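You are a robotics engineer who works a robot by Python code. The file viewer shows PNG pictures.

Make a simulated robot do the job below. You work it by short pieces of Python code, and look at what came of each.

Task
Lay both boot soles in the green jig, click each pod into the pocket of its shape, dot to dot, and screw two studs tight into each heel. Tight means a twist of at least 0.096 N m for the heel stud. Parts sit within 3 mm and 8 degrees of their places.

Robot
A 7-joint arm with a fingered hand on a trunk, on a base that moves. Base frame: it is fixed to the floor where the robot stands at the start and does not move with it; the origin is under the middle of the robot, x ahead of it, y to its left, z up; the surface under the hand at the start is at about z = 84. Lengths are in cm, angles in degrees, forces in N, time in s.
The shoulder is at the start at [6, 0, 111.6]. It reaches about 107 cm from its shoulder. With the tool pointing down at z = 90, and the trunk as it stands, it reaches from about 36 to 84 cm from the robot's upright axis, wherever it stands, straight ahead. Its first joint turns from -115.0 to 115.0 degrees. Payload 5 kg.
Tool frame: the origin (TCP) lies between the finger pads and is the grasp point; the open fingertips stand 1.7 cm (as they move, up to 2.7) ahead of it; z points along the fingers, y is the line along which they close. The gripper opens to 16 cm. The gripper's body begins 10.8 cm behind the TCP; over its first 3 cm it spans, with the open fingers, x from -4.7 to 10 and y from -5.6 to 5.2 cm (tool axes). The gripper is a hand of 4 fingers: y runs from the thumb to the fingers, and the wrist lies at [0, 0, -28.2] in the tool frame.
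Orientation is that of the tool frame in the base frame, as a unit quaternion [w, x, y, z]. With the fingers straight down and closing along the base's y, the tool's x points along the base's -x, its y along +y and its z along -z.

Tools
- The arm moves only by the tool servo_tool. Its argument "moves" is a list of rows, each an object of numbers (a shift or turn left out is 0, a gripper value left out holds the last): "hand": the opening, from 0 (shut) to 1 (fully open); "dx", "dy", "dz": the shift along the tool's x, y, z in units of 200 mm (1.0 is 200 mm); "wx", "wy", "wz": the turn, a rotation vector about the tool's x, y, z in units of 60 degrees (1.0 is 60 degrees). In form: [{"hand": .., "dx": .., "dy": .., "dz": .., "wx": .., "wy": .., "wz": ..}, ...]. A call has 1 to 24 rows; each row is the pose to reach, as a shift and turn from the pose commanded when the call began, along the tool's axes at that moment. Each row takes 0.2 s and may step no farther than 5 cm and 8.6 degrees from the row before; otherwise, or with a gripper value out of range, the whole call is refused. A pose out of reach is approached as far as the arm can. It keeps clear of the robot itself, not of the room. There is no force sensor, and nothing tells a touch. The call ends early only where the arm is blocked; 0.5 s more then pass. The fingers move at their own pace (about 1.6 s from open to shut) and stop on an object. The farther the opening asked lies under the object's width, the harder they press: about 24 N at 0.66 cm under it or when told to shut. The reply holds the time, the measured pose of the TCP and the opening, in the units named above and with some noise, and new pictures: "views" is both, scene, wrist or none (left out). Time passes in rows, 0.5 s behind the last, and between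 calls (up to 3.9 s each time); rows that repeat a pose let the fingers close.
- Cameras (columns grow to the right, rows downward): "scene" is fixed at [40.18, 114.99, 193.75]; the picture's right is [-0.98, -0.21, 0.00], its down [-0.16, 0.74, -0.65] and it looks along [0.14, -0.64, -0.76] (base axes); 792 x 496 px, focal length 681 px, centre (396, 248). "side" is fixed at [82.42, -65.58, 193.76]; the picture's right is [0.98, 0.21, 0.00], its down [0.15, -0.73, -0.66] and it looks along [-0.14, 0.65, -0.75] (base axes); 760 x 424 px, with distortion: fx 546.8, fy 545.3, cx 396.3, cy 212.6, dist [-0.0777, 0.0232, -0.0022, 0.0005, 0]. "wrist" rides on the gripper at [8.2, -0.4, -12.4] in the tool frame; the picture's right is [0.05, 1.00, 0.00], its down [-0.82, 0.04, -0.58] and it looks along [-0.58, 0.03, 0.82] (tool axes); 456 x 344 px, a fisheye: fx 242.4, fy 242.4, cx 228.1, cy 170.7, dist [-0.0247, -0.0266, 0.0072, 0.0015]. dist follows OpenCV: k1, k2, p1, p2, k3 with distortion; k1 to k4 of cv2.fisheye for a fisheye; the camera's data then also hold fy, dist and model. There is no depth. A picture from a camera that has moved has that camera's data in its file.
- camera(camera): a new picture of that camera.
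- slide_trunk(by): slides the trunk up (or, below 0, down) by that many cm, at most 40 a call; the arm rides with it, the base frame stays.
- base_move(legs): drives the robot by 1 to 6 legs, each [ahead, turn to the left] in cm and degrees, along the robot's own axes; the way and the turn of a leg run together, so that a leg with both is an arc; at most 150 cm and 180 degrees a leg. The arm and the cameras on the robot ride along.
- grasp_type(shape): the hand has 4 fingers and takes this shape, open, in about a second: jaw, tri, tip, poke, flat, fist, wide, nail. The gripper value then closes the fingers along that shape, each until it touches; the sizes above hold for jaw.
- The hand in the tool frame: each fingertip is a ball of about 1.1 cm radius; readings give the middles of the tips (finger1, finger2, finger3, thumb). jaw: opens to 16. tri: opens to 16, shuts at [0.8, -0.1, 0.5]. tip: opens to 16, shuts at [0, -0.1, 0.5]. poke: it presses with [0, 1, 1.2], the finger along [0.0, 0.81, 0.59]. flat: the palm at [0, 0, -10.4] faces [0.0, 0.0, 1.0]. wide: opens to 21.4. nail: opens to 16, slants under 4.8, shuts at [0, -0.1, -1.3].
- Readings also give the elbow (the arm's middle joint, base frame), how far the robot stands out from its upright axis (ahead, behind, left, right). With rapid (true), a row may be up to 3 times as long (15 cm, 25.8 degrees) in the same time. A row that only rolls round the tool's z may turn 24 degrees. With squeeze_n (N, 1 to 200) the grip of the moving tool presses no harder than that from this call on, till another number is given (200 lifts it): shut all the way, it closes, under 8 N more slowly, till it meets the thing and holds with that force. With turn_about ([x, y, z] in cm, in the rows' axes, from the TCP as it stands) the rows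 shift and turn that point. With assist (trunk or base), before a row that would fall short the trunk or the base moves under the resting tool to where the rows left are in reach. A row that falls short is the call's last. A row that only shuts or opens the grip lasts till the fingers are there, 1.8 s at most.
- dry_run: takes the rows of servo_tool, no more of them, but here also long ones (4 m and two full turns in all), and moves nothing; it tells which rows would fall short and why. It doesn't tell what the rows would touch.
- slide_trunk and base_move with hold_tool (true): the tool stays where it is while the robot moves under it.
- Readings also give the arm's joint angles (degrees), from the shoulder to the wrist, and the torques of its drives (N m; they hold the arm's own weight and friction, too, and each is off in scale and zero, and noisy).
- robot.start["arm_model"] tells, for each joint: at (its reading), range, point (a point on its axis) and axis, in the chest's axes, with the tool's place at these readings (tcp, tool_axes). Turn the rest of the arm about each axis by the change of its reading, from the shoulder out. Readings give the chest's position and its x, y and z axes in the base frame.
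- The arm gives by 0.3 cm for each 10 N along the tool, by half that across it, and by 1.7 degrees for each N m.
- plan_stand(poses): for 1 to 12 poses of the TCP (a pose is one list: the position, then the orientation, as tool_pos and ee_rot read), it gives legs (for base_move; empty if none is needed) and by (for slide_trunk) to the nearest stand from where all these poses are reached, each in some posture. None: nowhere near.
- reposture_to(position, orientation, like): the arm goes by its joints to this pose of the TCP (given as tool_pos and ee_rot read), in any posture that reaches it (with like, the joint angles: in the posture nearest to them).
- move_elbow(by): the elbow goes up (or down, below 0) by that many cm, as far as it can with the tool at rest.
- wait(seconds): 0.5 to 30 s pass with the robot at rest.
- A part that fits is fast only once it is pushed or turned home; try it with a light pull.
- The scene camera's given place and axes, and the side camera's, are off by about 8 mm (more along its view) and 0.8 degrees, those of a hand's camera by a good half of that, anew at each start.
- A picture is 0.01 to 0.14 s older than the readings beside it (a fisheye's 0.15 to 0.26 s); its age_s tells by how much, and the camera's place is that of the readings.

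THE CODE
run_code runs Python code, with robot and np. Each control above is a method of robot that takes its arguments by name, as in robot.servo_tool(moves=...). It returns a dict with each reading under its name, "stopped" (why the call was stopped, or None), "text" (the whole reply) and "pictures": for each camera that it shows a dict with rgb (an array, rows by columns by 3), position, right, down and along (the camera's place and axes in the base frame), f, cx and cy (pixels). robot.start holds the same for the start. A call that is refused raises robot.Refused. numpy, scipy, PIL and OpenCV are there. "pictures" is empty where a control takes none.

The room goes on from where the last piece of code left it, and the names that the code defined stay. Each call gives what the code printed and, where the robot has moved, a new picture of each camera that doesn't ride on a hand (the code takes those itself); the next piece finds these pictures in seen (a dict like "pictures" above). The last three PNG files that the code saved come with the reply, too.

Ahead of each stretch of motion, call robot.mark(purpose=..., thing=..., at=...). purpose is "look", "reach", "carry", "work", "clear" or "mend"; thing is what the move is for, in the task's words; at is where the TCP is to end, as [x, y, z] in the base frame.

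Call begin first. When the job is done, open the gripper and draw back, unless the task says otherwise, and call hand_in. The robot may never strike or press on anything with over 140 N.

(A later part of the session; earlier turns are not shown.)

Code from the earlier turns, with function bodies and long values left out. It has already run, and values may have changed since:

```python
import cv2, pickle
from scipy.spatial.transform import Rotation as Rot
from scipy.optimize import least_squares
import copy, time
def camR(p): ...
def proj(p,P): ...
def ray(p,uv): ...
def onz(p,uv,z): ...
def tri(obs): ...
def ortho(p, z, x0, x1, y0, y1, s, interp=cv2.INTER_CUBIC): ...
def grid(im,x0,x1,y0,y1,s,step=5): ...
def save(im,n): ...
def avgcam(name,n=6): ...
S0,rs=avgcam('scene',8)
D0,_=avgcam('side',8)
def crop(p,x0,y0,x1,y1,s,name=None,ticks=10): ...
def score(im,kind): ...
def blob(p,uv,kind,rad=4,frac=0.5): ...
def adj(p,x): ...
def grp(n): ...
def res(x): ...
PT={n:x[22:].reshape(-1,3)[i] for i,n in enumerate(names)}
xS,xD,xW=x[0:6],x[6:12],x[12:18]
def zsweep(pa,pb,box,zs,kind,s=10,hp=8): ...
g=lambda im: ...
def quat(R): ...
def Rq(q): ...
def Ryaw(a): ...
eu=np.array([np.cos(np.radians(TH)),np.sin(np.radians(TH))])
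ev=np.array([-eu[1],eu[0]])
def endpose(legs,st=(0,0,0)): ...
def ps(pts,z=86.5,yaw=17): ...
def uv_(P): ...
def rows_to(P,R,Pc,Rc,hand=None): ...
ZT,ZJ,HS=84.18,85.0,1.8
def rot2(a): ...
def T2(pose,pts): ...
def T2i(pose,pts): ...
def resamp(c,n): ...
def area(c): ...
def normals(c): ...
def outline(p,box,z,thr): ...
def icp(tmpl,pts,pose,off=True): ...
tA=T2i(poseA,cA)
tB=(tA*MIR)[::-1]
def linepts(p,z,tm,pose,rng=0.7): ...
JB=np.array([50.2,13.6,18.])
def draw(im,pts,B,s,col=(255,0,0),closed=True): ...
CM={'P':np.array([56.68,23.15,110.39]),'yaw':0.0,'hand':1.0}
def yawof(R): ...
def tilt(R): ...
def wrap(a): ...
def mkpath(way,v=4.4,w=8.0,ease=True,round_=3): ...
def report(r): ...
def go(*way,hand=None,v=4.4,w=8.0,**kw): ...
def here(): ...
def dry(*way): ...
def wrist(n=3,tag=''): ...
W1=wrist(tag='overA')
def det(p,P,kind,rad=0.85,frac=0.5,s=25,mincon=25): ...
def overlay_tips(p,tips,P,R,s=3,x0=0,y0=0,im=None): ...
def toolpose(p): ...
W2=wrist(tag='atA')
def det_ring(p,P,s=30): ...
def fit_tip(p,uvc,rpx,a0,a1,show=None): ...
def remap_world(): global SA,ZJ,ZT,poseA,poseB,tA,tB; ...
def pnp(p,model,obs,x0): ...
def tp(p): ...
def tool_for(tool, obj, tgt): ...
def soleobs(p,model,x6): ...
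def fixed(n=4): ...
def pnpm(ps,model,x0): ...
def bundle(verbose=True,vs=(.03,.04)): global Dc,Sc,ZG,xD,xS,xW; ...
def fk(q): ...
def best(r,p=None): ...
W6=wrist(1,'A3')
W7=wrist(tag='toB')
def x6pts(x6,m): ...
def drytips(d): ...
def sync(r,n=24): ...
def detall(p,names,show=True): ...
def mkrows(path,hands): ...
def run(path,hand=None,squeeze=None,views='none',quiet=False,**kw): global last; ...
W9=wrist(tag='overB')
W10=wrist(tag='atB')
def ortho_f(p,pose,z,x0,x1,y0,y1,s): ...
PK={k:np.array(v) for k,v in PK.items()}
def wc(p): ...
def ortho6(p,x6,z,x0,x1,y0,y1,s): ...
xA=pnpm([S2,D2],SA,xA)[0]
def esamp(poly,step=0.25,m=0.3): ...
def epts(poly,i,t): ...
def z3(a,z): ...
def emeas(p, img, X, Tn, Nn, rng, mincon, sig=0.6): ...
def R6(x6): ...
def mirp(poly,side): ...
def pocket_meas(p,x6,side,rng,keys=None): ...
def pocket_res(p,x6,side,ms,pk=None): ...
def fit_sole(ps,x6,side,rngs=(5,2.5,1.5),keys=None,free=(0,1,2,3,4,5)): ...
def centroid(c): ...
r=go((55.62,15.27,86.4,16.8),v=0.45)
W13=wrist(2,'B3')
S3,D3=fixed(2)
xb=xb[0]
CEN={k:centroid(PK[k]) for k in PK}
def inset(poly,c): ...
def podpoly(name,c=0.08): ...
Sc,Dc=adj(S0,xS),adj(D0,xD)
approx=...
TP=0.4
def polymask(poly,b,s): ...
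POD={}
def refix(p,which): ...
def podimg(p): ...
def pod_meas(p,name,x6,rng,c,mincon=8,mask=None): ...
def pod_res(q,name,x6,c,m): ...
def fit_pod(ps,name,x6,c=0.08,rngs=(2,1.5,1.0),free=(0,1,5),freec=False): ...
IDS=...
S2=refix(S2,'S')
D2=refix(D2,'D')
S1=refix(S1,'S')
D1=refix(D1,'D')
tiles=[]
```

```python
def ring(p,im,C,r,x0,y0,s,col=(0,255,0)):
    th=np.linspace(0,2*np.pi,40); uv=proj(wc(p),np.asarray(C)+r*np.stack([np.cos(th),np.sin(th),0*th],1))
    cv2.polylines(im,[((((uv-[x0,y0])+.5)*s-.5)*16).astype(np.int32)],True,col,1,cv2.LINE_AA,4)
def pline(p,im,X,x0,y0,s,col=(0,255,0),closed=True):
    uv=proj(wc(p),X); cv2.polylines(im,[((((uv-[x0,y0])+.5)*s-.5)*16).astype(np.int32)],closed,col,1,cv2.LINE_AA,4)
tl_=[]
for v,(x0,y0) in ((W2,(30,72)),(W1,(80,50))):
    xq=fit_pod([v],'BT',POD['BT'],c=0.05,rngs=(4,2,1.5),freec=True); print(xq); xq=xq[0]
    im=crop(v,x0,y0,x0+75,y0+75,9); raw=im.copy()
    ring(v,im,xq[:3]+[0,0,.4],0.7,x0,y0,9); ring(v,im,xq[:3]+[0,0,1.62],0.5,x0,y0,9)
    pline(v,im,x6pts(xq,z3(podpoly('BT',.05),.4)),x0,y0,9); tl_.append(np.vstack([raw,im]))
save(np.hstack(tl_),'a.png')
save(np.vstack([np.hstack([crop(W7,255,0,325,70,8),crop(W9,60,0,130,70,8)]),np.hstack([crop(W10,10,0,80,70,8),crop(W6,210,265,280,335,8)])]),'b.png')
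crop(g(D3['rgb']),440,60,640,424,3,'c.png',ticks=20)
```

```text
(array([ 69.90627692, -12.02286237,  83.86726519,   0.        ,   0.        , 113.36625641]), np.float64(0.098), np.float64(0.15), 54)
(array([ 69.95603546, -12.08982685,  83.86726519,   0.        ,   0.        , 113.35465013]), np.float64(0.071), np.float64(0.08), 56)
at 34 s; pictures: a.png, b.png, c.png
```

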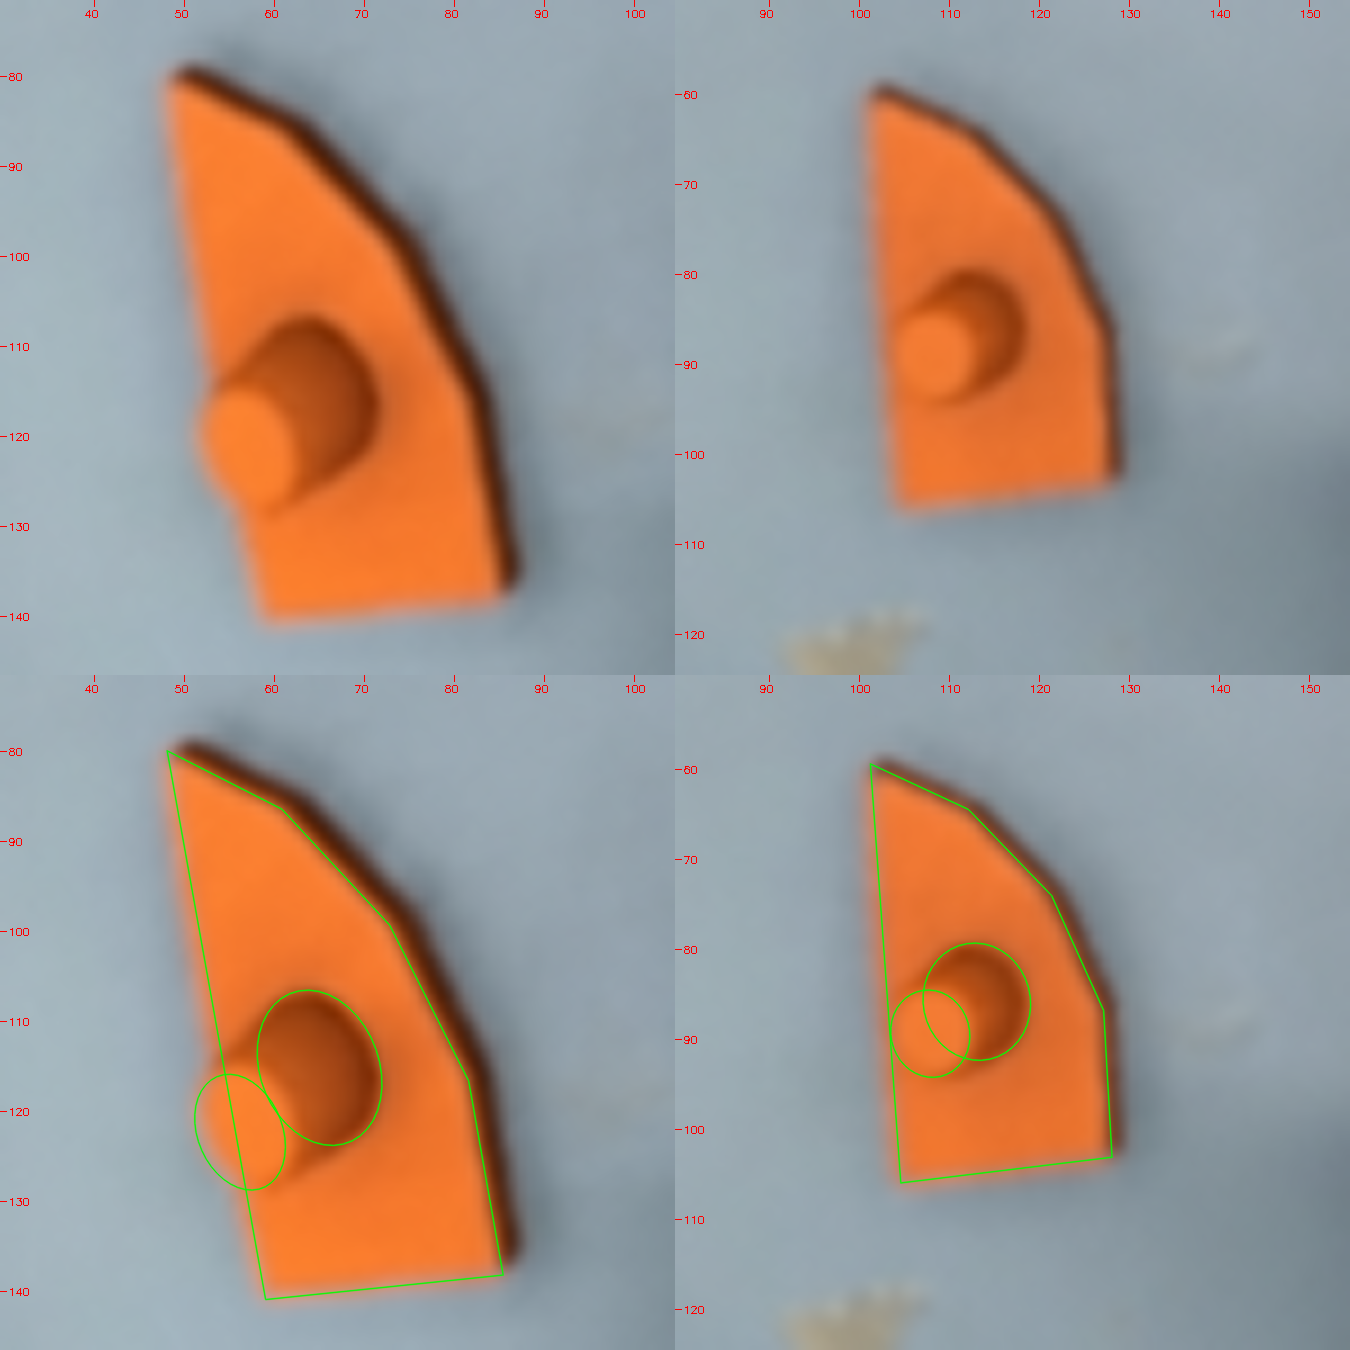

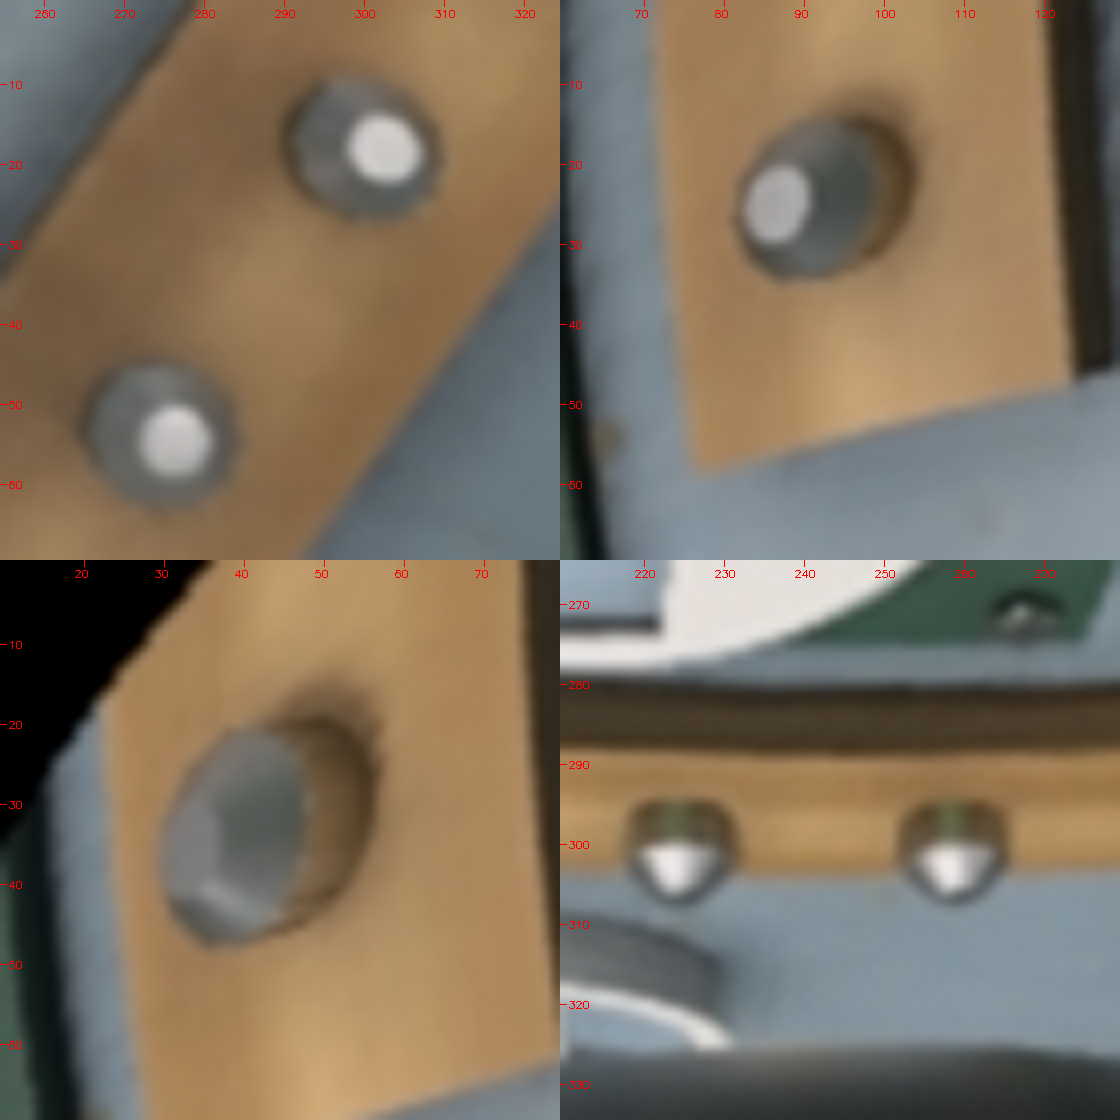

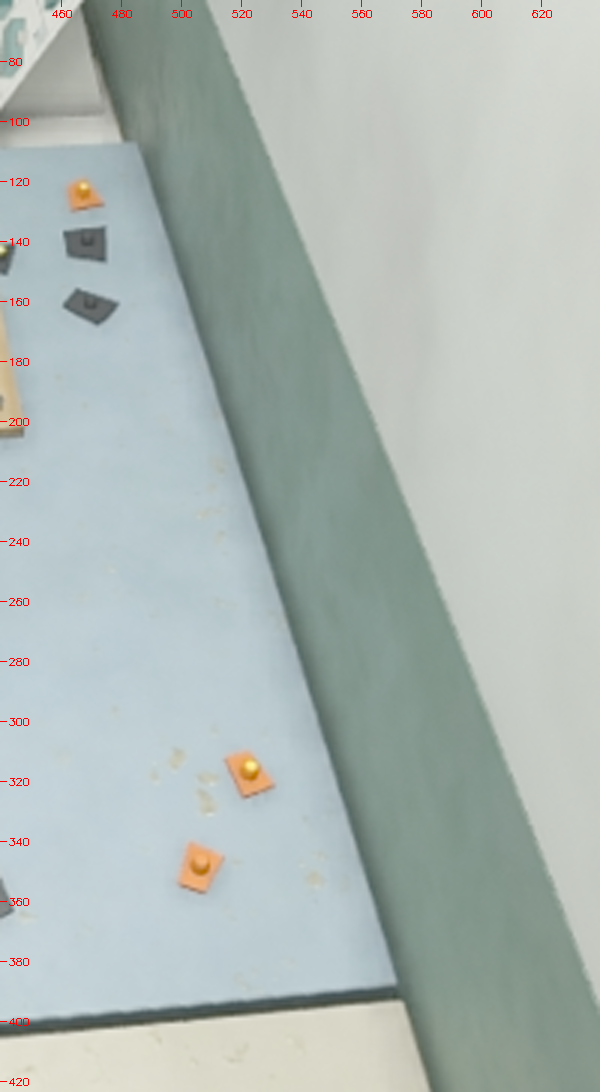

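```python
# wall: plane through the dado line
def plane(p,a,b):
    n=np.cross(ray(p,np.array(a,float)),ray(p,np.array(b,float))); return n,n@p['position']
def findedge(p,row,c0,c1):
    v=p['rgb'][row,c0:c1].mean(1); return c0+0.5+np.argmax(np.abs(np.diff(v)))
a=[(findedge(Dc,r_,c0,c0+30),r_) for r_,c0 in ((80,500),(400,615))]; b=[(findedge(Sc,r_,c0,c0+30),r_) for r_,c0 in ((40,195),(440,118))]; print(a,b)
n1,d1=plane(Dc,*a); n2,d2=plane(Sc,*b)
for v in (-25,10,45): print('dado',uv_(np.linalg.solve([n1,n2,np.r_[ev,0]],[d1,d2,v])))
print('poster corner',uv_(tri([(Sc,np.array([182,436.])),(Dc,np.array([479,45.]))])),uv_(onz(Dc,np.array([427,110.]),ZT)))
robot.mark(purpose='clear',thing='plain boot sole',at=[58,14,95])
r=run([here()],hand=0.6,quiet=True)
h=here(); r=go(h+[0,0,7,0],(62,13,96,17))
r=robot.grasp_type(shape='tip'); print(r['text']); CM['hand']=1.0
save(np.hstack([crop(Sc,150,400,330,496,4,ticks=20),cv2.resize(crop(Dc,390,0,510,128,3,ticks=20),(360,384))]),'a.png')
W14=wrist(tag='tipopen'); crop(W14,0,0,456,344,2,'b.png',ticks=20)
```

```text
[(np.float64(516.5), 80), (np.float64(641.5), 400)] [(np.float64(205.5), 40), (np.float64(132.5), 440)]
dado [101.9 -25.  109.7]
dado [101.8  10.  109.8]
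dado [101.8  45.  109.9]
poster corner [ 96.7  55.  106. ] [81.8 53.3 83.9]
t 37.3 cmd [62. 13. 96.] 17.0 meas-cmd [ 0.1  -0.22 -0.14] -0.21 tilt [-0.16  0.32] grip 9.46 J [43.6, 7.3, 1.5, 128.3, -13.7, 51.9, -126.4] 
time: 38.2
tool_pos: [62.09, 12.79, 95.85]
ee_rot: [-0.001, -0.146, 0.989, 0.002]
grip_width: 15.94
shape: tip
fingertips: [[2.98, 12.19, -1.28], [0.01, 9.02, 0.6], [-3.01, 12.12, -1.27], [0.01, -9.12, 0.48]]
joint angles: [43.6, 7.3, 1.5, 128.4, -13.7, 51.7, -126.3]
joint torques: [0.56, -16.82, 1.25, -9.19, 0.33, 0.15, 0.08]
elbow: [31.85, 15.92, 149.46]
trunk travel left (down, up): [-72.5, 26.5]
robot x, y, heading: [18.41, 13.14, 36.1]
stands out: [43.4, 30.2, 34.5, 36.8]
chest position: [18.4, 13.41, 111.51]
chest axes: [[0.8073, 0.5901, 0.0], [-0.5901, 0.8073, 0.0], [0.0, 0.0, 1.0]]
at 38 s; pictures: scene, side, a.png, b.png
```

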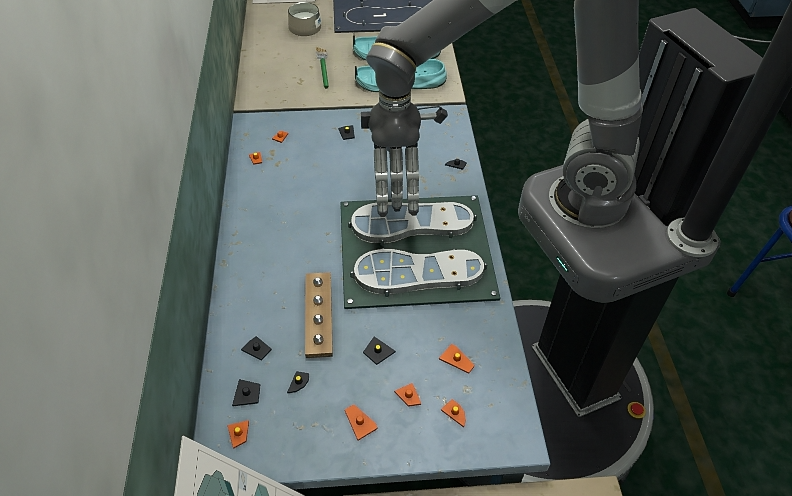

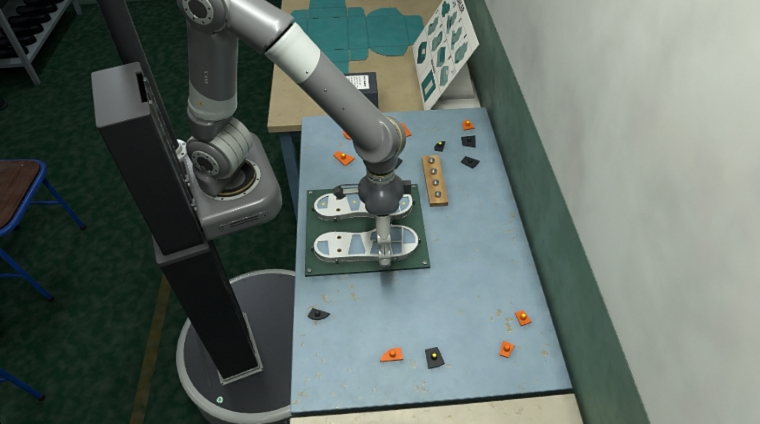

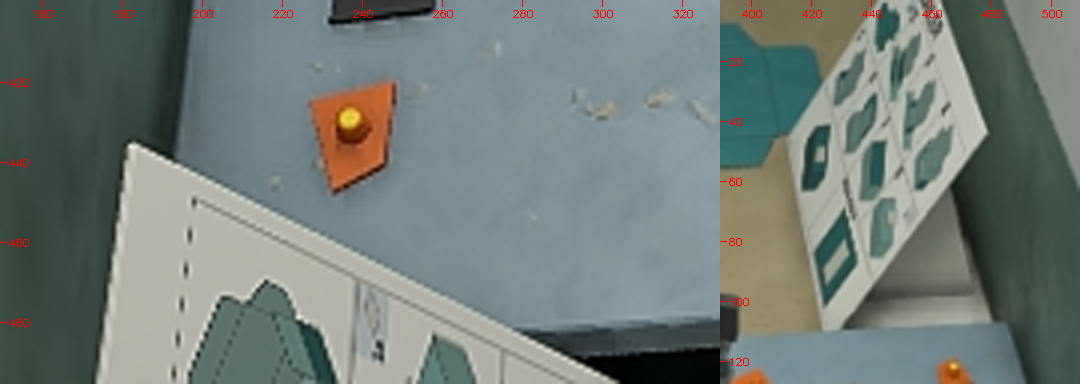

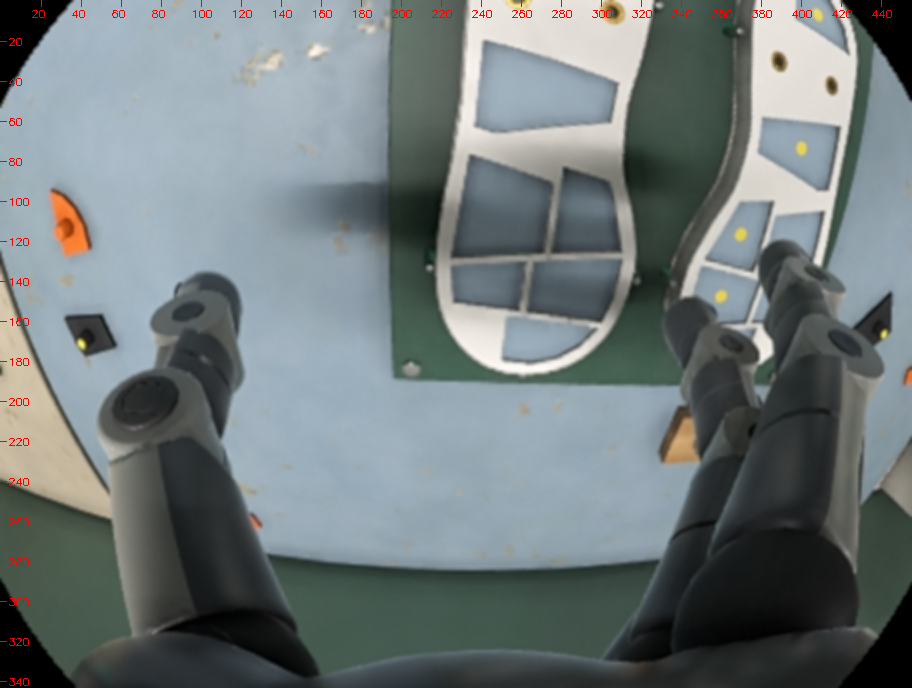

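```python
import datetime; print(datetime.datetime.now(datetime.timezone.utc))
S4,D4=fixed(4)
SOLE={'A':fit_sole([S4,D4],np.r_[xA[:2],ZJ,0,0,xA[5]],'A',(1.5,1.2),free=(0,1,5))[0],'B':fit_sole([S4,D4],np.r_[xb[:2],ZJ,0,0,xb[5]],'B',(1.5,1.2),free=(0,1,5))[0]}
print(SOLE); print(fit_sole([W14],SOLE['B'],'B'))
def target(name,x6=None):
    x6=SOLE[name[0]] if x6 is None else x6
    return np.r_[x6pts(x6,np.r_[mirp(CEN[name[1]],name[0]),HS-0.4]),x6[5]]
STUD=np.array([tri([(S4,np.array(a)),(D4,np.array(b))]) for a,b in (((317.3,278.6),(437.2,192)),((317.3,296.8),(435,180.5)),((317.3,316),(432.8,169.2)),((317.3,336),(430.7,158.3)))]); print(STUD.round(2))
from matplotlib.path import Path as MPath
```

```text
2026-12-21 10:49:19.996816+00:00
{'A': array([46.62136066, 26.89712774, 84.68726519,  0.        ,  0.        , 16.92217031]), 'B': array([50.67428733, 13.84588114, 84.68726519,  0.        ,  0.        , 16.54262059])}
(array([50.69002015, 13.85006262, 85.02998565,  0.00684984,  0.65219664, 16.58562675]), np.float64(0.11), 316)
[[72.04 36.53 86.62]
 [70.75 40.8  86.59]
 [69.43 45.14 86.6 ]
 [68.11 49.47 86.63]]
Traceback (most recent call last):
  File "code38", line 10, in <module>
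    from matplotlib.path import Path as MPath
ModuleNotFoundError: No module named 'matplotlib'
at 38 s; pictures: none, as the robot has not moved
```

```python
SH=[np.array([23.25,16.95]),np.array([23.25,16.95])-12*np.array([.807,.59])]
YAWS=np.arange(-270,120,5.)
def toolxy(c,yaw,pts): return np.asarray(c)+(np.asarray(pts,float)*[-1,1])@rot2(yaw).T
OUTER=[(3,12.15),(-3,12.15)]
BODY=np.array([(3,12.15,1.4),(-3,12.15,1.4),(8.5,0,2.3),(0,-6,1.8),(-3,-3,2.5),(-3,3.5,2.5),(0,0,5.5)])
solepolys=[T2(SOLE['A'][[0,1,5]],tA).astype(np.float32),T2(SOLE['B'][[0,1,5]],tB).astype(np.float32)]
def azi(c,ph): d=np.asarray(c[:2])-SH[ph]; return np.degrees(np.arctan2(d[1],d[0])),np.hypot(*d)
def pick_ok(name,yaw,ph):
    c=POD[name][:2]; az,rr=azi(c,ph)
    if not(34<=rr<=76) or not(-245<=yaw-az<=55): return False
    q=toolxy(c,yaw,BODY[:,:2])
    if np.any(q@eu+BODY[:,2]>101.8-0.6): return False
    if np.any((q@ev+BODY[:,2]>55-1.5)&(q@eu>74)): return False
    for o in toolxy(c,yaw,OUTER):
        if np.min(np.linalg.norm(STUD[:,:2]-o,axis=1))<3.0: return False
        if max(cv2.pointPolygonTest(p,tuple(map(float,o)),True) for p in solepolys)>-2.2: return False
    return True
def place_margin(name,yaw,done):
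    c=target(name)[:2]; m=9
    if done:
        C=np.array([target(d)[:2] for d in done])
        for y,rad in ((1.7,1.35),(2.25,1.35),(-1.9,1.55),(-2.45,1.55)):
            m=min(m,np.min(np.linalg.norm(C-toolxy(c,yaw,[(0,y)])[0],axis=1))-rad-0.55)
    return m
NAMES=list(POD); TG={n:target(n) for n in NAMES}
PICK={(n,ph):np.array([pick_ok(n,y,ph) for y in YAWS]) for n in NAMES for ph in (0,1)}
for n in NAMES: print(n,round(wrap(TG[n][3]-POD[n][5])),[ (PICK[n,ph].sum(),round(azi(TG[n],ph)[1])) for ph in (0,1)])
OPT={}
for n in NAMES:
    for ph in (0,1):
        az,rr=azi(TG[n],ph); o=[]
        if rr>=(34 if ph==0 else 32):
            d0=wrap(TG[n][3]-POD[n][5])
            for y in YAWS[PICK[n,ph]]:
                for d in (d0,d0-360,d0+360):
                    if -240<=y+d-az<=50: o.append((y,y+d))
        o=np.array(o).reshape(-1,2)
        OPT[n,ph]=(o,{m:np.array([place_margin(n,b,[m]) for a,b in o]) for m in NAMES if m!=n and np.linalg.norm(TG[m][:2]-TG[n][:2])<6})
def plan_cost(order,split,start,done0=(),ret=False):
    pos=start[:2]; ys=np.array([start[3]]); cost=np.zeros(1); back=[]; done=list(done0)
    for i,n in enumerate(order):
        o,mg=OPT[n,int(i>=split)]
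        if len(o)==0: return 1e4+100*(len(order)-i)
        m=np.full(len(o),9.)
        for d in done:
            if d in mg: m=np.minimum(m,mg[d])
        c=np.maximum(np.linalg.norm(POD[n][:2]-pos)/4.4+2,np.abs(o[:,0][None]-ys[:,None])/8)+0.02*np.abs(o[:,0][None]-ys[:,None])+cost[:,None]
        j=c.argmin(0); cost=c.min(0)+np.maximum(np.linalg.norm(POD[n][:2]-TG[n][:2])/4.4+2,np.abs(o[:,1]-o[:,0])/8)+0.02*np.abs(o[:,1]-o[:,0])+60*np.clip(0.55-m,0,None)
        back.append((j,o,m)); ys=o[:,1]; pos=TG[n][:2]; done.append(n)
    if not ret: return cost.min()
    k=cost.argmin(); out=[]
    for (j,o,m),n in zip(back[::-1],order[::-1]): out.append((n,o[k,0],round(o[k,1]),round(m[k],2))); k=j[k]
    return out[::-1]
rng=np.random.default_rng(0); st=here()
order=['B3','A3','A2','B1','B4','A4','BT','A1','B2','AT','AM','BM','AH','BH']; split=5; cur=plan_cost(order,split,st); bst=(cur,order,split)
t=time.time(); N=9000
for it in range(N):
    o=order[:]; sp=split; k=rng.random()
    if k<0.1: sp=int(np.clip(split+rng.choice([-1,1]),5,10))
    elif k<0.55: i,j=rng.choice(14,2,replace=False); o[i],o[j]=o[j],o[i]
    else: i,j=rng.choice(14,2,replace=False); o.insert(j,o.pop(i))
    c=plan_cost(o,sp,st)
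    if c<cur or rng.random()<np.exp((cur-c)/(6*(1-it/N)+0.1)): order,split,cur=o,sp,c
    if cur<bst[0]: bst=(cur,order,split)
print(time.time()-t,bst[0],bst[2]); PLAN=plan_cost(bst[1],bst[2],st,ret=True)
for p in PLAN: print(p)
```

```text
AT 140 [(np.int64(59), 43), (np.int64(60), 54)]
AM 135 [(np.int64(60), 30), (np.int64(60), 42)]
A1 -131 [(np.int64(32), 36), (np.int64(32), 48)]
AH 14 [(np.int64(51), 22), (np.int64(51), 33)]
A2 74 [(np.int64(3), 35), (np.int64(0), 47)]
A3 -17 [(np.int64(9), 40), (np.int64(0), 52)]
A4 -9 [(np.int64(60), 39), (np.int64(60), 51)]
B2 74 [(np.int64(60), 37), (np.int64(60), 47)]
BM 149 [(np.int64(42), 32), (np.int64(42), 42)]
B1 -87 [(np.int64(20), 38), (np.int64(0), 48)]
B3 31 [(np.int64(44), 42), (np.int64(0), 52)]
B4 129 [(np.int64(21), 40), (np.int64(0), 51)]
BT -97 [(np.int64(59), 44), (np.int64(60), 55)]
BH -60 [(np.int64(58), 24), (np.int64(60), 34)]
9.033322811126709 372.3333094626576 8
('A3', np.float64(35.0), 18, np.float64(9.0))
('A2', np.float64(85.0), -201, np.float64(1.46))
('B2', np.float64(-185.0), -111, np.float64(9.0))
('B4', np.float64(-135.0), -6, np.float64(1.58))
('AT', np.float64(-95.0), 45, np.float64(0.61))
('B1', np.float64(35.0), -52, np.float64(1.94))
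('BT', np.float64(-55.0), -152, np.float64(0.9))
('B3', np.float64(-155.0), -124, np.float64(0.75))
('A4', np.float64(-125.0), -134, np.float64(0.56))
('AH', np.float64(-135.0), -121, np.float64(9.0))
('AM', np.float64(-120.0), 15, np.float64(9.0))
('A1', np.float64(15.0), -116, np.float64(0.98))
('BM', np.float64(-115.0), 34, np.float64(9.0))
('BH', np.float64(30.0), -30, np.float64(9.0))
at 38 s; pictures: none, as the robot has not moved
```

```python
def mkpath(way,v=4.4,w=8.0,ease=True,round_=3):
    pts=np.array([np.r_[CM['P'],CM['yaw']]]+[list(q) for q in way],float)
    for it in range(round_ if len(pts)>2 else 0):
        o=[pts[0]]
        for i in range(len(pts)-1):
            a,b=pts[i],pts[i+1]
            if i>0:o.append(.75*a+.25*b)
            if i<len(pts)-2:o.append(.25*a+.75*b)
        o.append(pts[-1]);pts=np.array(o)
    d=np.diff(pts,axis=0); L=np.r_[0,np.cumsum(np.maximum(np.linalg.norm(d[:,:3],axis=1)/v,np.abs(d[:,3])/w)+1e-9)]
    if ease and L[-1]>1:
        n=int(np.ceil(L[-1]+1))
        while True:
            st=np.ones(n); st[0]=.5
            tail=[.7,.45,.25,.08] if n>6 else [.55,.15] if n>3 else [.4]
            st[-len(tail):]=tail
            st*=L[-1]/st.sum()
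            if st.max()<=1.0: break
            n+=1
    else: n=max(1,int(np.ceil(L[-1]))); st=np.full(n,L[-1]/n)
    t=np.cumsum(st); return np.stack([np.interp(t,L,pts[:,k]) for k in range(4)],1)
Pc,Rc,sd,n=sync(r); print(Pc.round(2),yawof(Rc).round(2),tilt(Rc).round(2),here())
CM['P']=Pc;CM['yaw']=float(yawof(Rc));CM['R']=Rc
LABEL={n:('dotted ' if n[0]=='A' else 'plain ')+{'H':'heel','M':'middle','1':'large black','2':'orange rear','3':'small orange','4':'black front','T':'toe'}[n[1]]+' pod' for n in NAMES}
ZP=2.15; OPEN=0.165
name='A3'; yp=30.
c=POD[name][:2]
way=[(c[0]-3,c[1]+1,95.5,yp),(c[0],c[1],ZT+ZP+3,yp)]
print(dry(*way))
robot.mark(purpose='reach',thing=LABEL[name],at=[c[0],c[1],ZT+ZP])
r=go(*way,hand=OPEN); print(r['fingertips'])
W=wrist(2,'over'+name); print(best(r,W).round(2),tp(W).round(2))
fp=fit_pod([W],name,POD[name],c=0.06,rngs=(5,2.5,1.5)); print(fp,POD[name].round(2))
def showpod(p,name,x6,im=None,s=3,x0=0,y0=0,x1=456,y1=344):
    if im is None: im=crop(p,x0,y0,x1,y1,s,ticks=20)
    pline(p,im,x6pts(x6,z3(podpoly(name,.06),TP)),x0,y0,s); ring(p,im,x6pts(x6,[0,0,1.6]),0.5,x0,y0,s); return im
save(showpod(W,name,fp[0]),'a.png')
```

```text
[62.06 12.98 95.98] 17.0 [-0.03  0.03] [62. 13. 96. 17.]
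every row is in reach
fingertips at the last pose, as now bent (base frame): [[88.9, 12.1, 90.3], [93.0, 10.9, 88.5], [94.0, 15.2, 90.4], [102.1, -4.7, 88.6]]
t 41.1 cmd [97.51  3.14 89.02] 30.0 meas-cmd [ 0.   -0.21 -0.09] 0.02 tilt [ 0.03 -0.11] grip 3.0 J [47.3, 65.1, 1.4, 41.0, -27.1, 88.0, -155.9] 
[[3.01, 12.41, -1.42], [0.01, 2.28, 0.62], [-2.96, 12.04, -1.11], [0.06, -2.9, 0.43]]
[97.51  2.95 88.94] [97.48  2.96 88.95 30.04]
(array([97.54285577,  3.19068808, 83.86726519,  0.        ,  0.        , 33.40181555]), np.float64(0.06), np.float64(0.32), 50) [97.51  3.14 83.87  0.    0.   33.47]
at 41 s; pictures: scene, side, a.png
```

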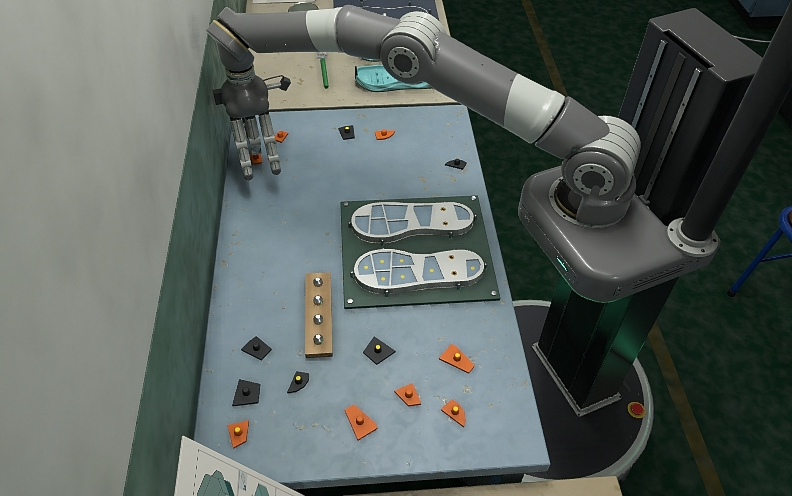

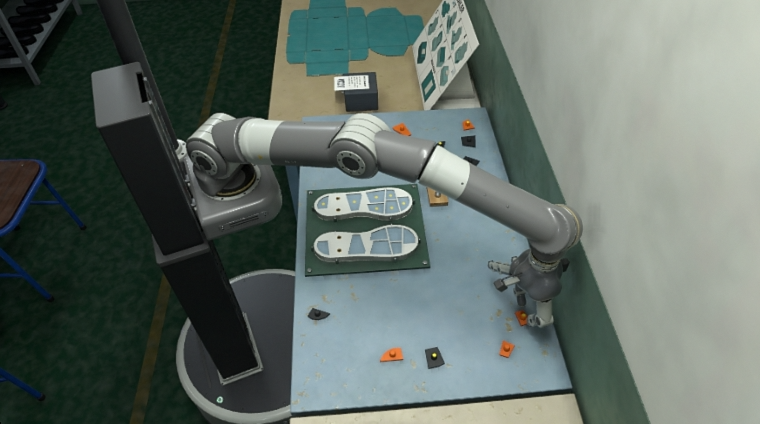

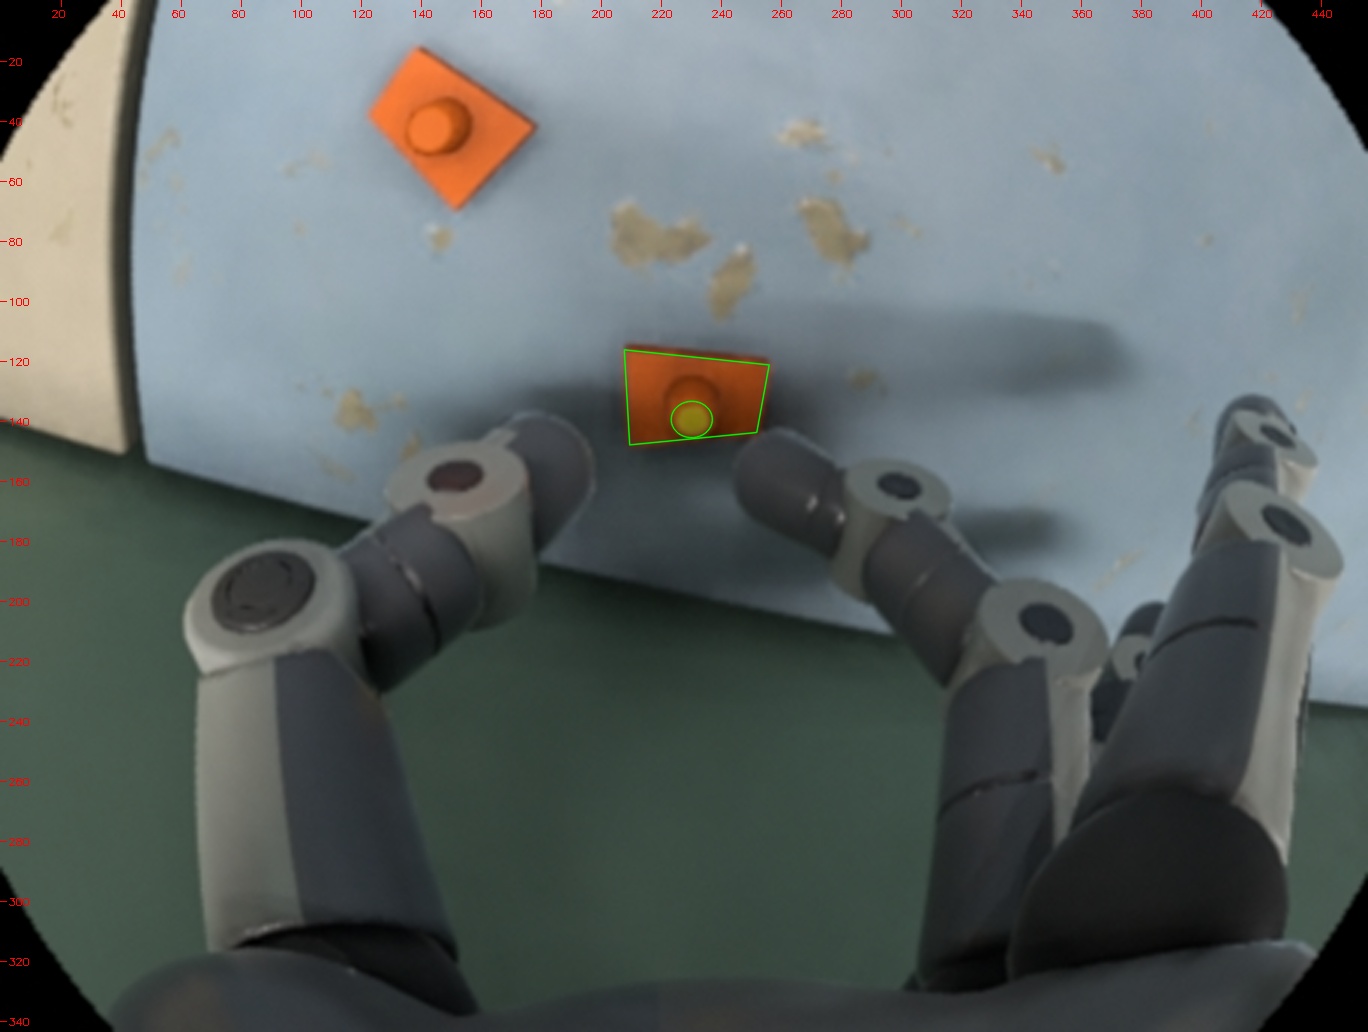

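```python
def tool_pt(p,uv,xt):
    P,R=toolpose(p); q=wc(p); o=R.T@(q['position']-P); d=R.T@ray(q,np.array(uv,float)); return o+d*(xt-o[0])/d[0]
for nm,uv,xt in (('f dip',(299,161.5),1.15),('f pip',(348,207),1.3),('t dip',(151,158),1.4),('t pip',(87,194),1.55),('t pip outer',(61,203),1.4),('f pip outer',(369,213),1.2)): print(nm,tool_pt(W,uv,xt).round(2))
ORANGE='TM23'
def podimg(p,name):
    im=p['rgb'].clip(0).astype(np.float32)
    if name[1] in ORANGE: return -(im[...,0]-im[...,2])/(im[...,0]+im[...,2]+40)*250
    return np.log(im.mean(2)+25)*200
def pod_meas(p,name,x6,rng,c,mincon=6):
    q=wc(p); poly=podpoly(name,c); i,t=esamp(poly,0.12 if p.get('model')=='fisheye' else 0.2,0.25); X,Tn,Nn=epts(poly,i,t); R=R6(x6)
    Nw=R.apply(z3(Nn,0)); Xw=x6pts(x6,z3(X,0)); z=np.where(np.sum((q['position']-Xw)*Nw,1)>0,0,TP); Xw=x6pts(x6,z3(X,z))
    u,n,ok,sc,st=emeas(q,podimg(p,name),Xw,R.apply(z3(Tn,0)),Nw,rng,mincon,sig=0.8)
    ok&=~occluded(p,Xw,0.2)
    if p.get('model')=='fisheye':
        for zc,rc in ((0.4,.8),(1.0,.72),(1.6,.65)):
            C=x6pts(x6,[0,0,zc]); d=Xw-q['position']; tt=(C[2]-q['position'][2])/d[:,2]; ok&=np.linalg.norm(q['position']+d*tt[:,None]-C,axis=1)>rc
    return i[ok],t[ok],z[ok],u[ok],n[ok]
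def capsules(p):
    tp_=np.array(p['read']['fingertips']); f,th=tp_[1],tp_[3]
    c=[(f,f+[0,2.2,-1.4],1.1),(f+[0,2.2,-1.4],f+[0,4.4,-4.6],1.45),(th,th+[0,-1.7,-1.3],1.3),(th+[0,-1.9,-1.3],th+[0,-4.2,-4.2],1.85),
       (f+[0,4.4,-4.6],np.array([0,4.,-10.5]),1.6),(th+[0,-4.2,-4.2],np.array([0,-4.2,-10.5]),2.0),(tp_[0],np.array([3,4.5,-10]),1.6),(tp_[2],np.array([-3,4.5,-10]),1.6)]
    return c
def occluded(p,X,mg=0.2):
    if p.get('model')!='fisheye' or not p.get('read') or p['read']['shape']!='tip': return np.zeros(len(X),bool)
    P,R=toolpose(p); o=R.T@(wc(p)['position']-P); D=(X-P)@R-o; L=np.linalg.norm(D,axis=1); D/=L[:,None]; oc=np.zeros(len(X),bool)
    for a,b,rad in capsules(p):
        for t in np.linspace(0,1,9):
            c=a+(b-a)*t-o; s=np.minimum(D@c,L); oc|=np.linalg.norm(D*s[:,None]-c,axis=1)<rad+mg
    return oc
fp=fit_pod([W],name,POD[name],c=0.06,rngs=(5,2.5,1.5),freec=True); print(fp)
print(fit_pod([W],name,POD[name],c=0.07,rngs=(5,2.5,1.5)),fit_pod([W],'B3',POD['B3'],c=0.07,rngs=(5,2.5,1.5),freec=True),POD['B3'].round(2))
U,V=np.meshgrid(np.arange(456),np.arange(344)); Xg=wc(W)['position']+30*ray(wc(W),np.stack([U,V],-1)).reshape(-1,3)
m=occluded(W,Xg,0.2).reshape(344,456); im=W['rgb'].copy(); im[m]=im[m]*0.7+[60,0,0]; crop(im,0,0,456,344,2,'a.png',ticks=20)
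```

```text
f dip [ 1.15  3.89 -1.23]
f pip [ 1.3   5.34 -5.1 ]
t dip [ 1.4  -4.1  -1.86]
t pip [ 1.55 -6.33 -5.17]
t pip outer [ 1.4  -7.63 -5.79]
f pip outer [ 1.2   6.46 -5.44]
(array([97.58894197,  3.23328727, 83.86726519,  0.        ,  0.        , 33.39150855]), np.float64(0.022), np.float64(0.19), 81)
(array([97.57935622,  3.17729485, 83.86726519,  0.        ,  0.        , 33.16500986]), np.float64(0.07), np.float64(0.44), 78) (array([ 94.473017  ,  -5.60341648,  83.86726519,   0.        ,   0.        , -14.73840154]), np.float64(0.031), np.float64(0.06), 86) [ 94.43  -5.64  83.87   0.     0.   -14.63]
at 41 s; pictures: a.png
```

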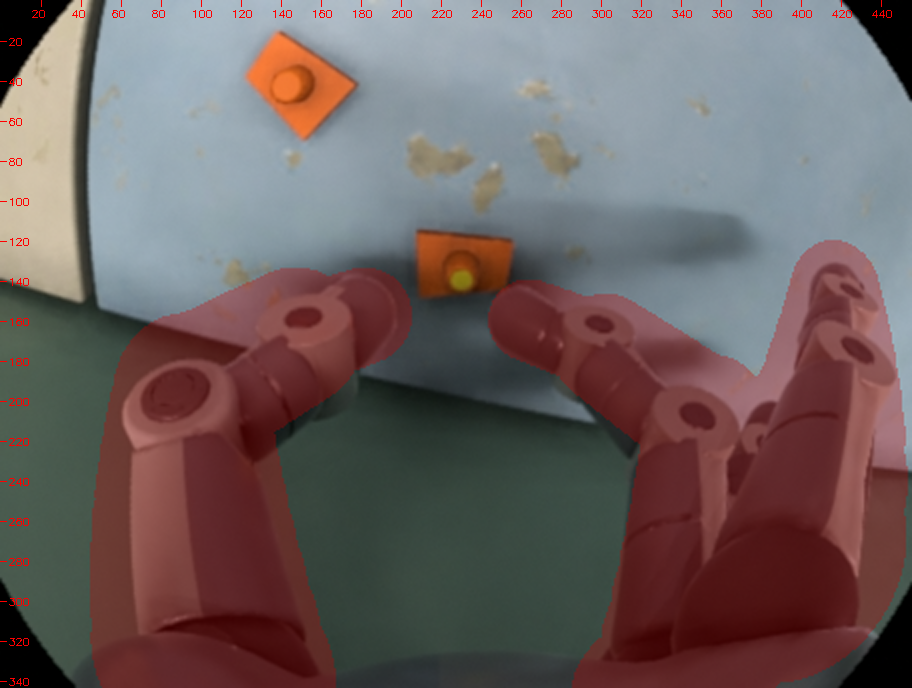

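```python
def capsules(p):
    tp_=np.array(p['read']['fingertips']); f,th=tp_[1],tp_[3]
    fd,fp_,td,tq=f+[0,1.6,-1.85],f+[0,3.1,-5.7],th+[0,-1.2,-2.3],th+[0,-3.4,-5.6]
    return [(f,fd,1.1),(fd,fp_,1.45),(th,td,1.3),(td,tq,1.75),(fp_,np.array([0,4.,-10.5]),1.6),(tq,np.array([0,-4.2,-10.5]),1.9),(tp_[0],np.array([3,4.5,-10]),1.5),(tp_[2],np.array([-3,4.5,-10]),1.5)]
CG=0.06
ONTABLE=set(NAMES); PLACED={}
# refit the map with the same edge measure
for n in NAMES:
    ps_=[Sc,Dc] if n=='BH' else [S1,Dc] if POD[n][1]<10 else [S4,D4]
    f_=fit_pod(ps_,n,POD[n],c=0.05,rngs=(1.5,1.2),freec=True); d=f_[0]-POD[n]; print(n,d[[0,1,5]].round(2),f_[1:],end=' | '); POD[n]=(POD[n]+f_[0])/2
def moved(q,P0,y):
    # shift the camera by y[:3] and turn it by y[3:] about the point P0
    R=Rot.from_rotvec(np.radians(y[3:6])).as_matrix(); o=dict(q); o['position']=P0+R@(q['position']-P0)+y[:3]
    o['right'],o['down'],o['along']=camR(q)@R.T; return o
def unmove(x6,P0,y):
    R=Rot.from_rotvec(np.radians(y[3:6])); return np.r_[P0+R.inv().apply(x6[:3]-y[:3]-P0),(R.inv()*R6(x6)).as_euler('xyz',degrees=True)]
def locate(p,skip=(),verbose=True):
    q=wc(p); P0,R0=toolpose(p); y=np.zeros(8); y[6]=0.5
    for rng in (5,2.5,1.5):
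        ms=[]
        for n in ONTABLE:
            if n in skip or np.linalg.norm(POD[n][:3]-q['position'])>32: continue
            m=pod_meas(p,n,unmove(POD[n],P0,y),rng if np.linalg.norm(POD[n][:3]-q['position'])<22 else min(rng,3),CG)
            if len(m[0])>8: ms.append((n,m))
        def f(y):
            r=[y[:3]/[.15,.15,.15],y[3:6]/[.15,.15,.2],[(y[6]-.5)/.3,y[7]/.3]]
            for n,m in ms: r.append((pod_res(q,n,unmove(POD[n],P0,y),CG,m)+(y[6] if n[1] in ORANGE else y[7]))/0.4/np.sqrt(max(1,len(m[0])/8)))
            return np.concatenate(r)
        s=least_squares(f,y,loss='soft_l1',f_scale=1.0); y=s.x
    sd=np.sqrt(np.diag(np.linalg.inv(s.jac.T@s.jac)))
    if verbose: print('locate',[(n,len(m[0])) for n,m in ms],y.round(2),'sd',sd[:3].round(2))
    return np.r_[P0+y[:3],tp(p)[3]+y[5]],y
print(); L,y=locate(W); print(L.round(2),POD[name].round(2))
```

```text
AT [-0.   -0.   -0.03] (np.float64(0.037), np.float64(0.16), 88) | AM [ 0.02 -0.02 -0.07] (np.float64(0.052), np.float64(0.18), 165) | A1 [-0.   -0.    0.12] (np.float64(0.04), np.float64(0.17), 128) | AH [-0.    0.01  0.02] (np.float64(0.079), np.float64(0.18), 102) | A2 [ 0.01 -0.03  0.73] (np.float64(0.038), np.float64(0.17), 127) | A3 [-0.01  0.03  0.15] (np.float64(0.059), np.float64(0.14), 101) | A4 [ 0.   -0.   -0.03] (np.float64(0.05), np.float64(0.09), 137) | B2 [-0.   -0.01 -0.13] (np.float64(0.041), np.float64(0.08), 64) | BM [-0.01 -0.02 -0.33] (np.float64(0.024), np.float64(0.15), 130) | B1 [-0.    0.01 -0.11] (np.float64(0.041), np.float64(0.17), 159) | B3 [-0.    0.02 -0.33] (np.float64(0.061), np.float64(0.12), 103) | B4 [-0.   0.   0.1] (np.float64(0.053), np.float64(0.13), 137) | BT [-0.01  0.03  0.18] (np.float64(0.042), np.float64(0.12), 117) | BH [ 0.01 -0.   -0.23] (np.float64(0.088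), np.float64(0.12), 105) | 
locate [('B3', 84), ('A3', 77)] [-0.03 -0.05 -0.1  -0.02  0.01  0.05  0.33  0.  ] sd [0.02 0.02 0.04]
[97.45  2.91 88.84 30.08] [97.5   3.16 83.87  0.    0.   33.55]
at 41 s; pictures: none, as the robot has not moved
```

```python
def pinch_goal(name,yaw,x6=None):
    x6=POD[name] if x6 is None else x6
    return np.r_[toolxy(x6[:2],yaw,[(0,0.12)])[0],ZT+ZP,yaw]
def in_tool(L,P): return (np.asarray(P[:3])-L[:3])@Ryaw(L[3])
G=pinch_goal(name,yp); off=np.r_[best(r,W)-L[:3],0]
r=go(G+off,v=1.2)
W=wrist(2,'at'+name); L,y=locate(W); print('goal-L',(G-L).round(2),'pod in tool',in_tool(L,POD[name]).round(2),r['fingertips'])
save(showpod(W,name,unmove(POD[name],toolpose(W)[0],y),s=6,x0=130,y0=100,x1=330,y1=230),'a.png')
```

```text
t 42.5 cmd [97.51  3.3  86.11] 30.0 meas-cmd [0.13 0.02 0.07] 0.02 tilt [ 0.03 -0.11] grip 2.63 J [47.2, 66.7, 1.8, 42.1, -26.2, 84.5, -154.2] 
locate [('B3', 84), ('A3', 45)] [-0.14 -0.15 -0.05 -0.05  0.02  0.27  0.28  0.  ] sd [0.03 0.02 0.04]
goal-L [ 0.03  0.1  -0.09 -0.19] pod in tool [-0.07 -0.05  2.24] [[3.03, 12.54, -1.46], [0.01, 2.28, 0.62], [-3.07, 12.55, -1.47], [-0.03, -2.66, 0.35]]
at 42 s; pictures: scene, side, a.png
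```

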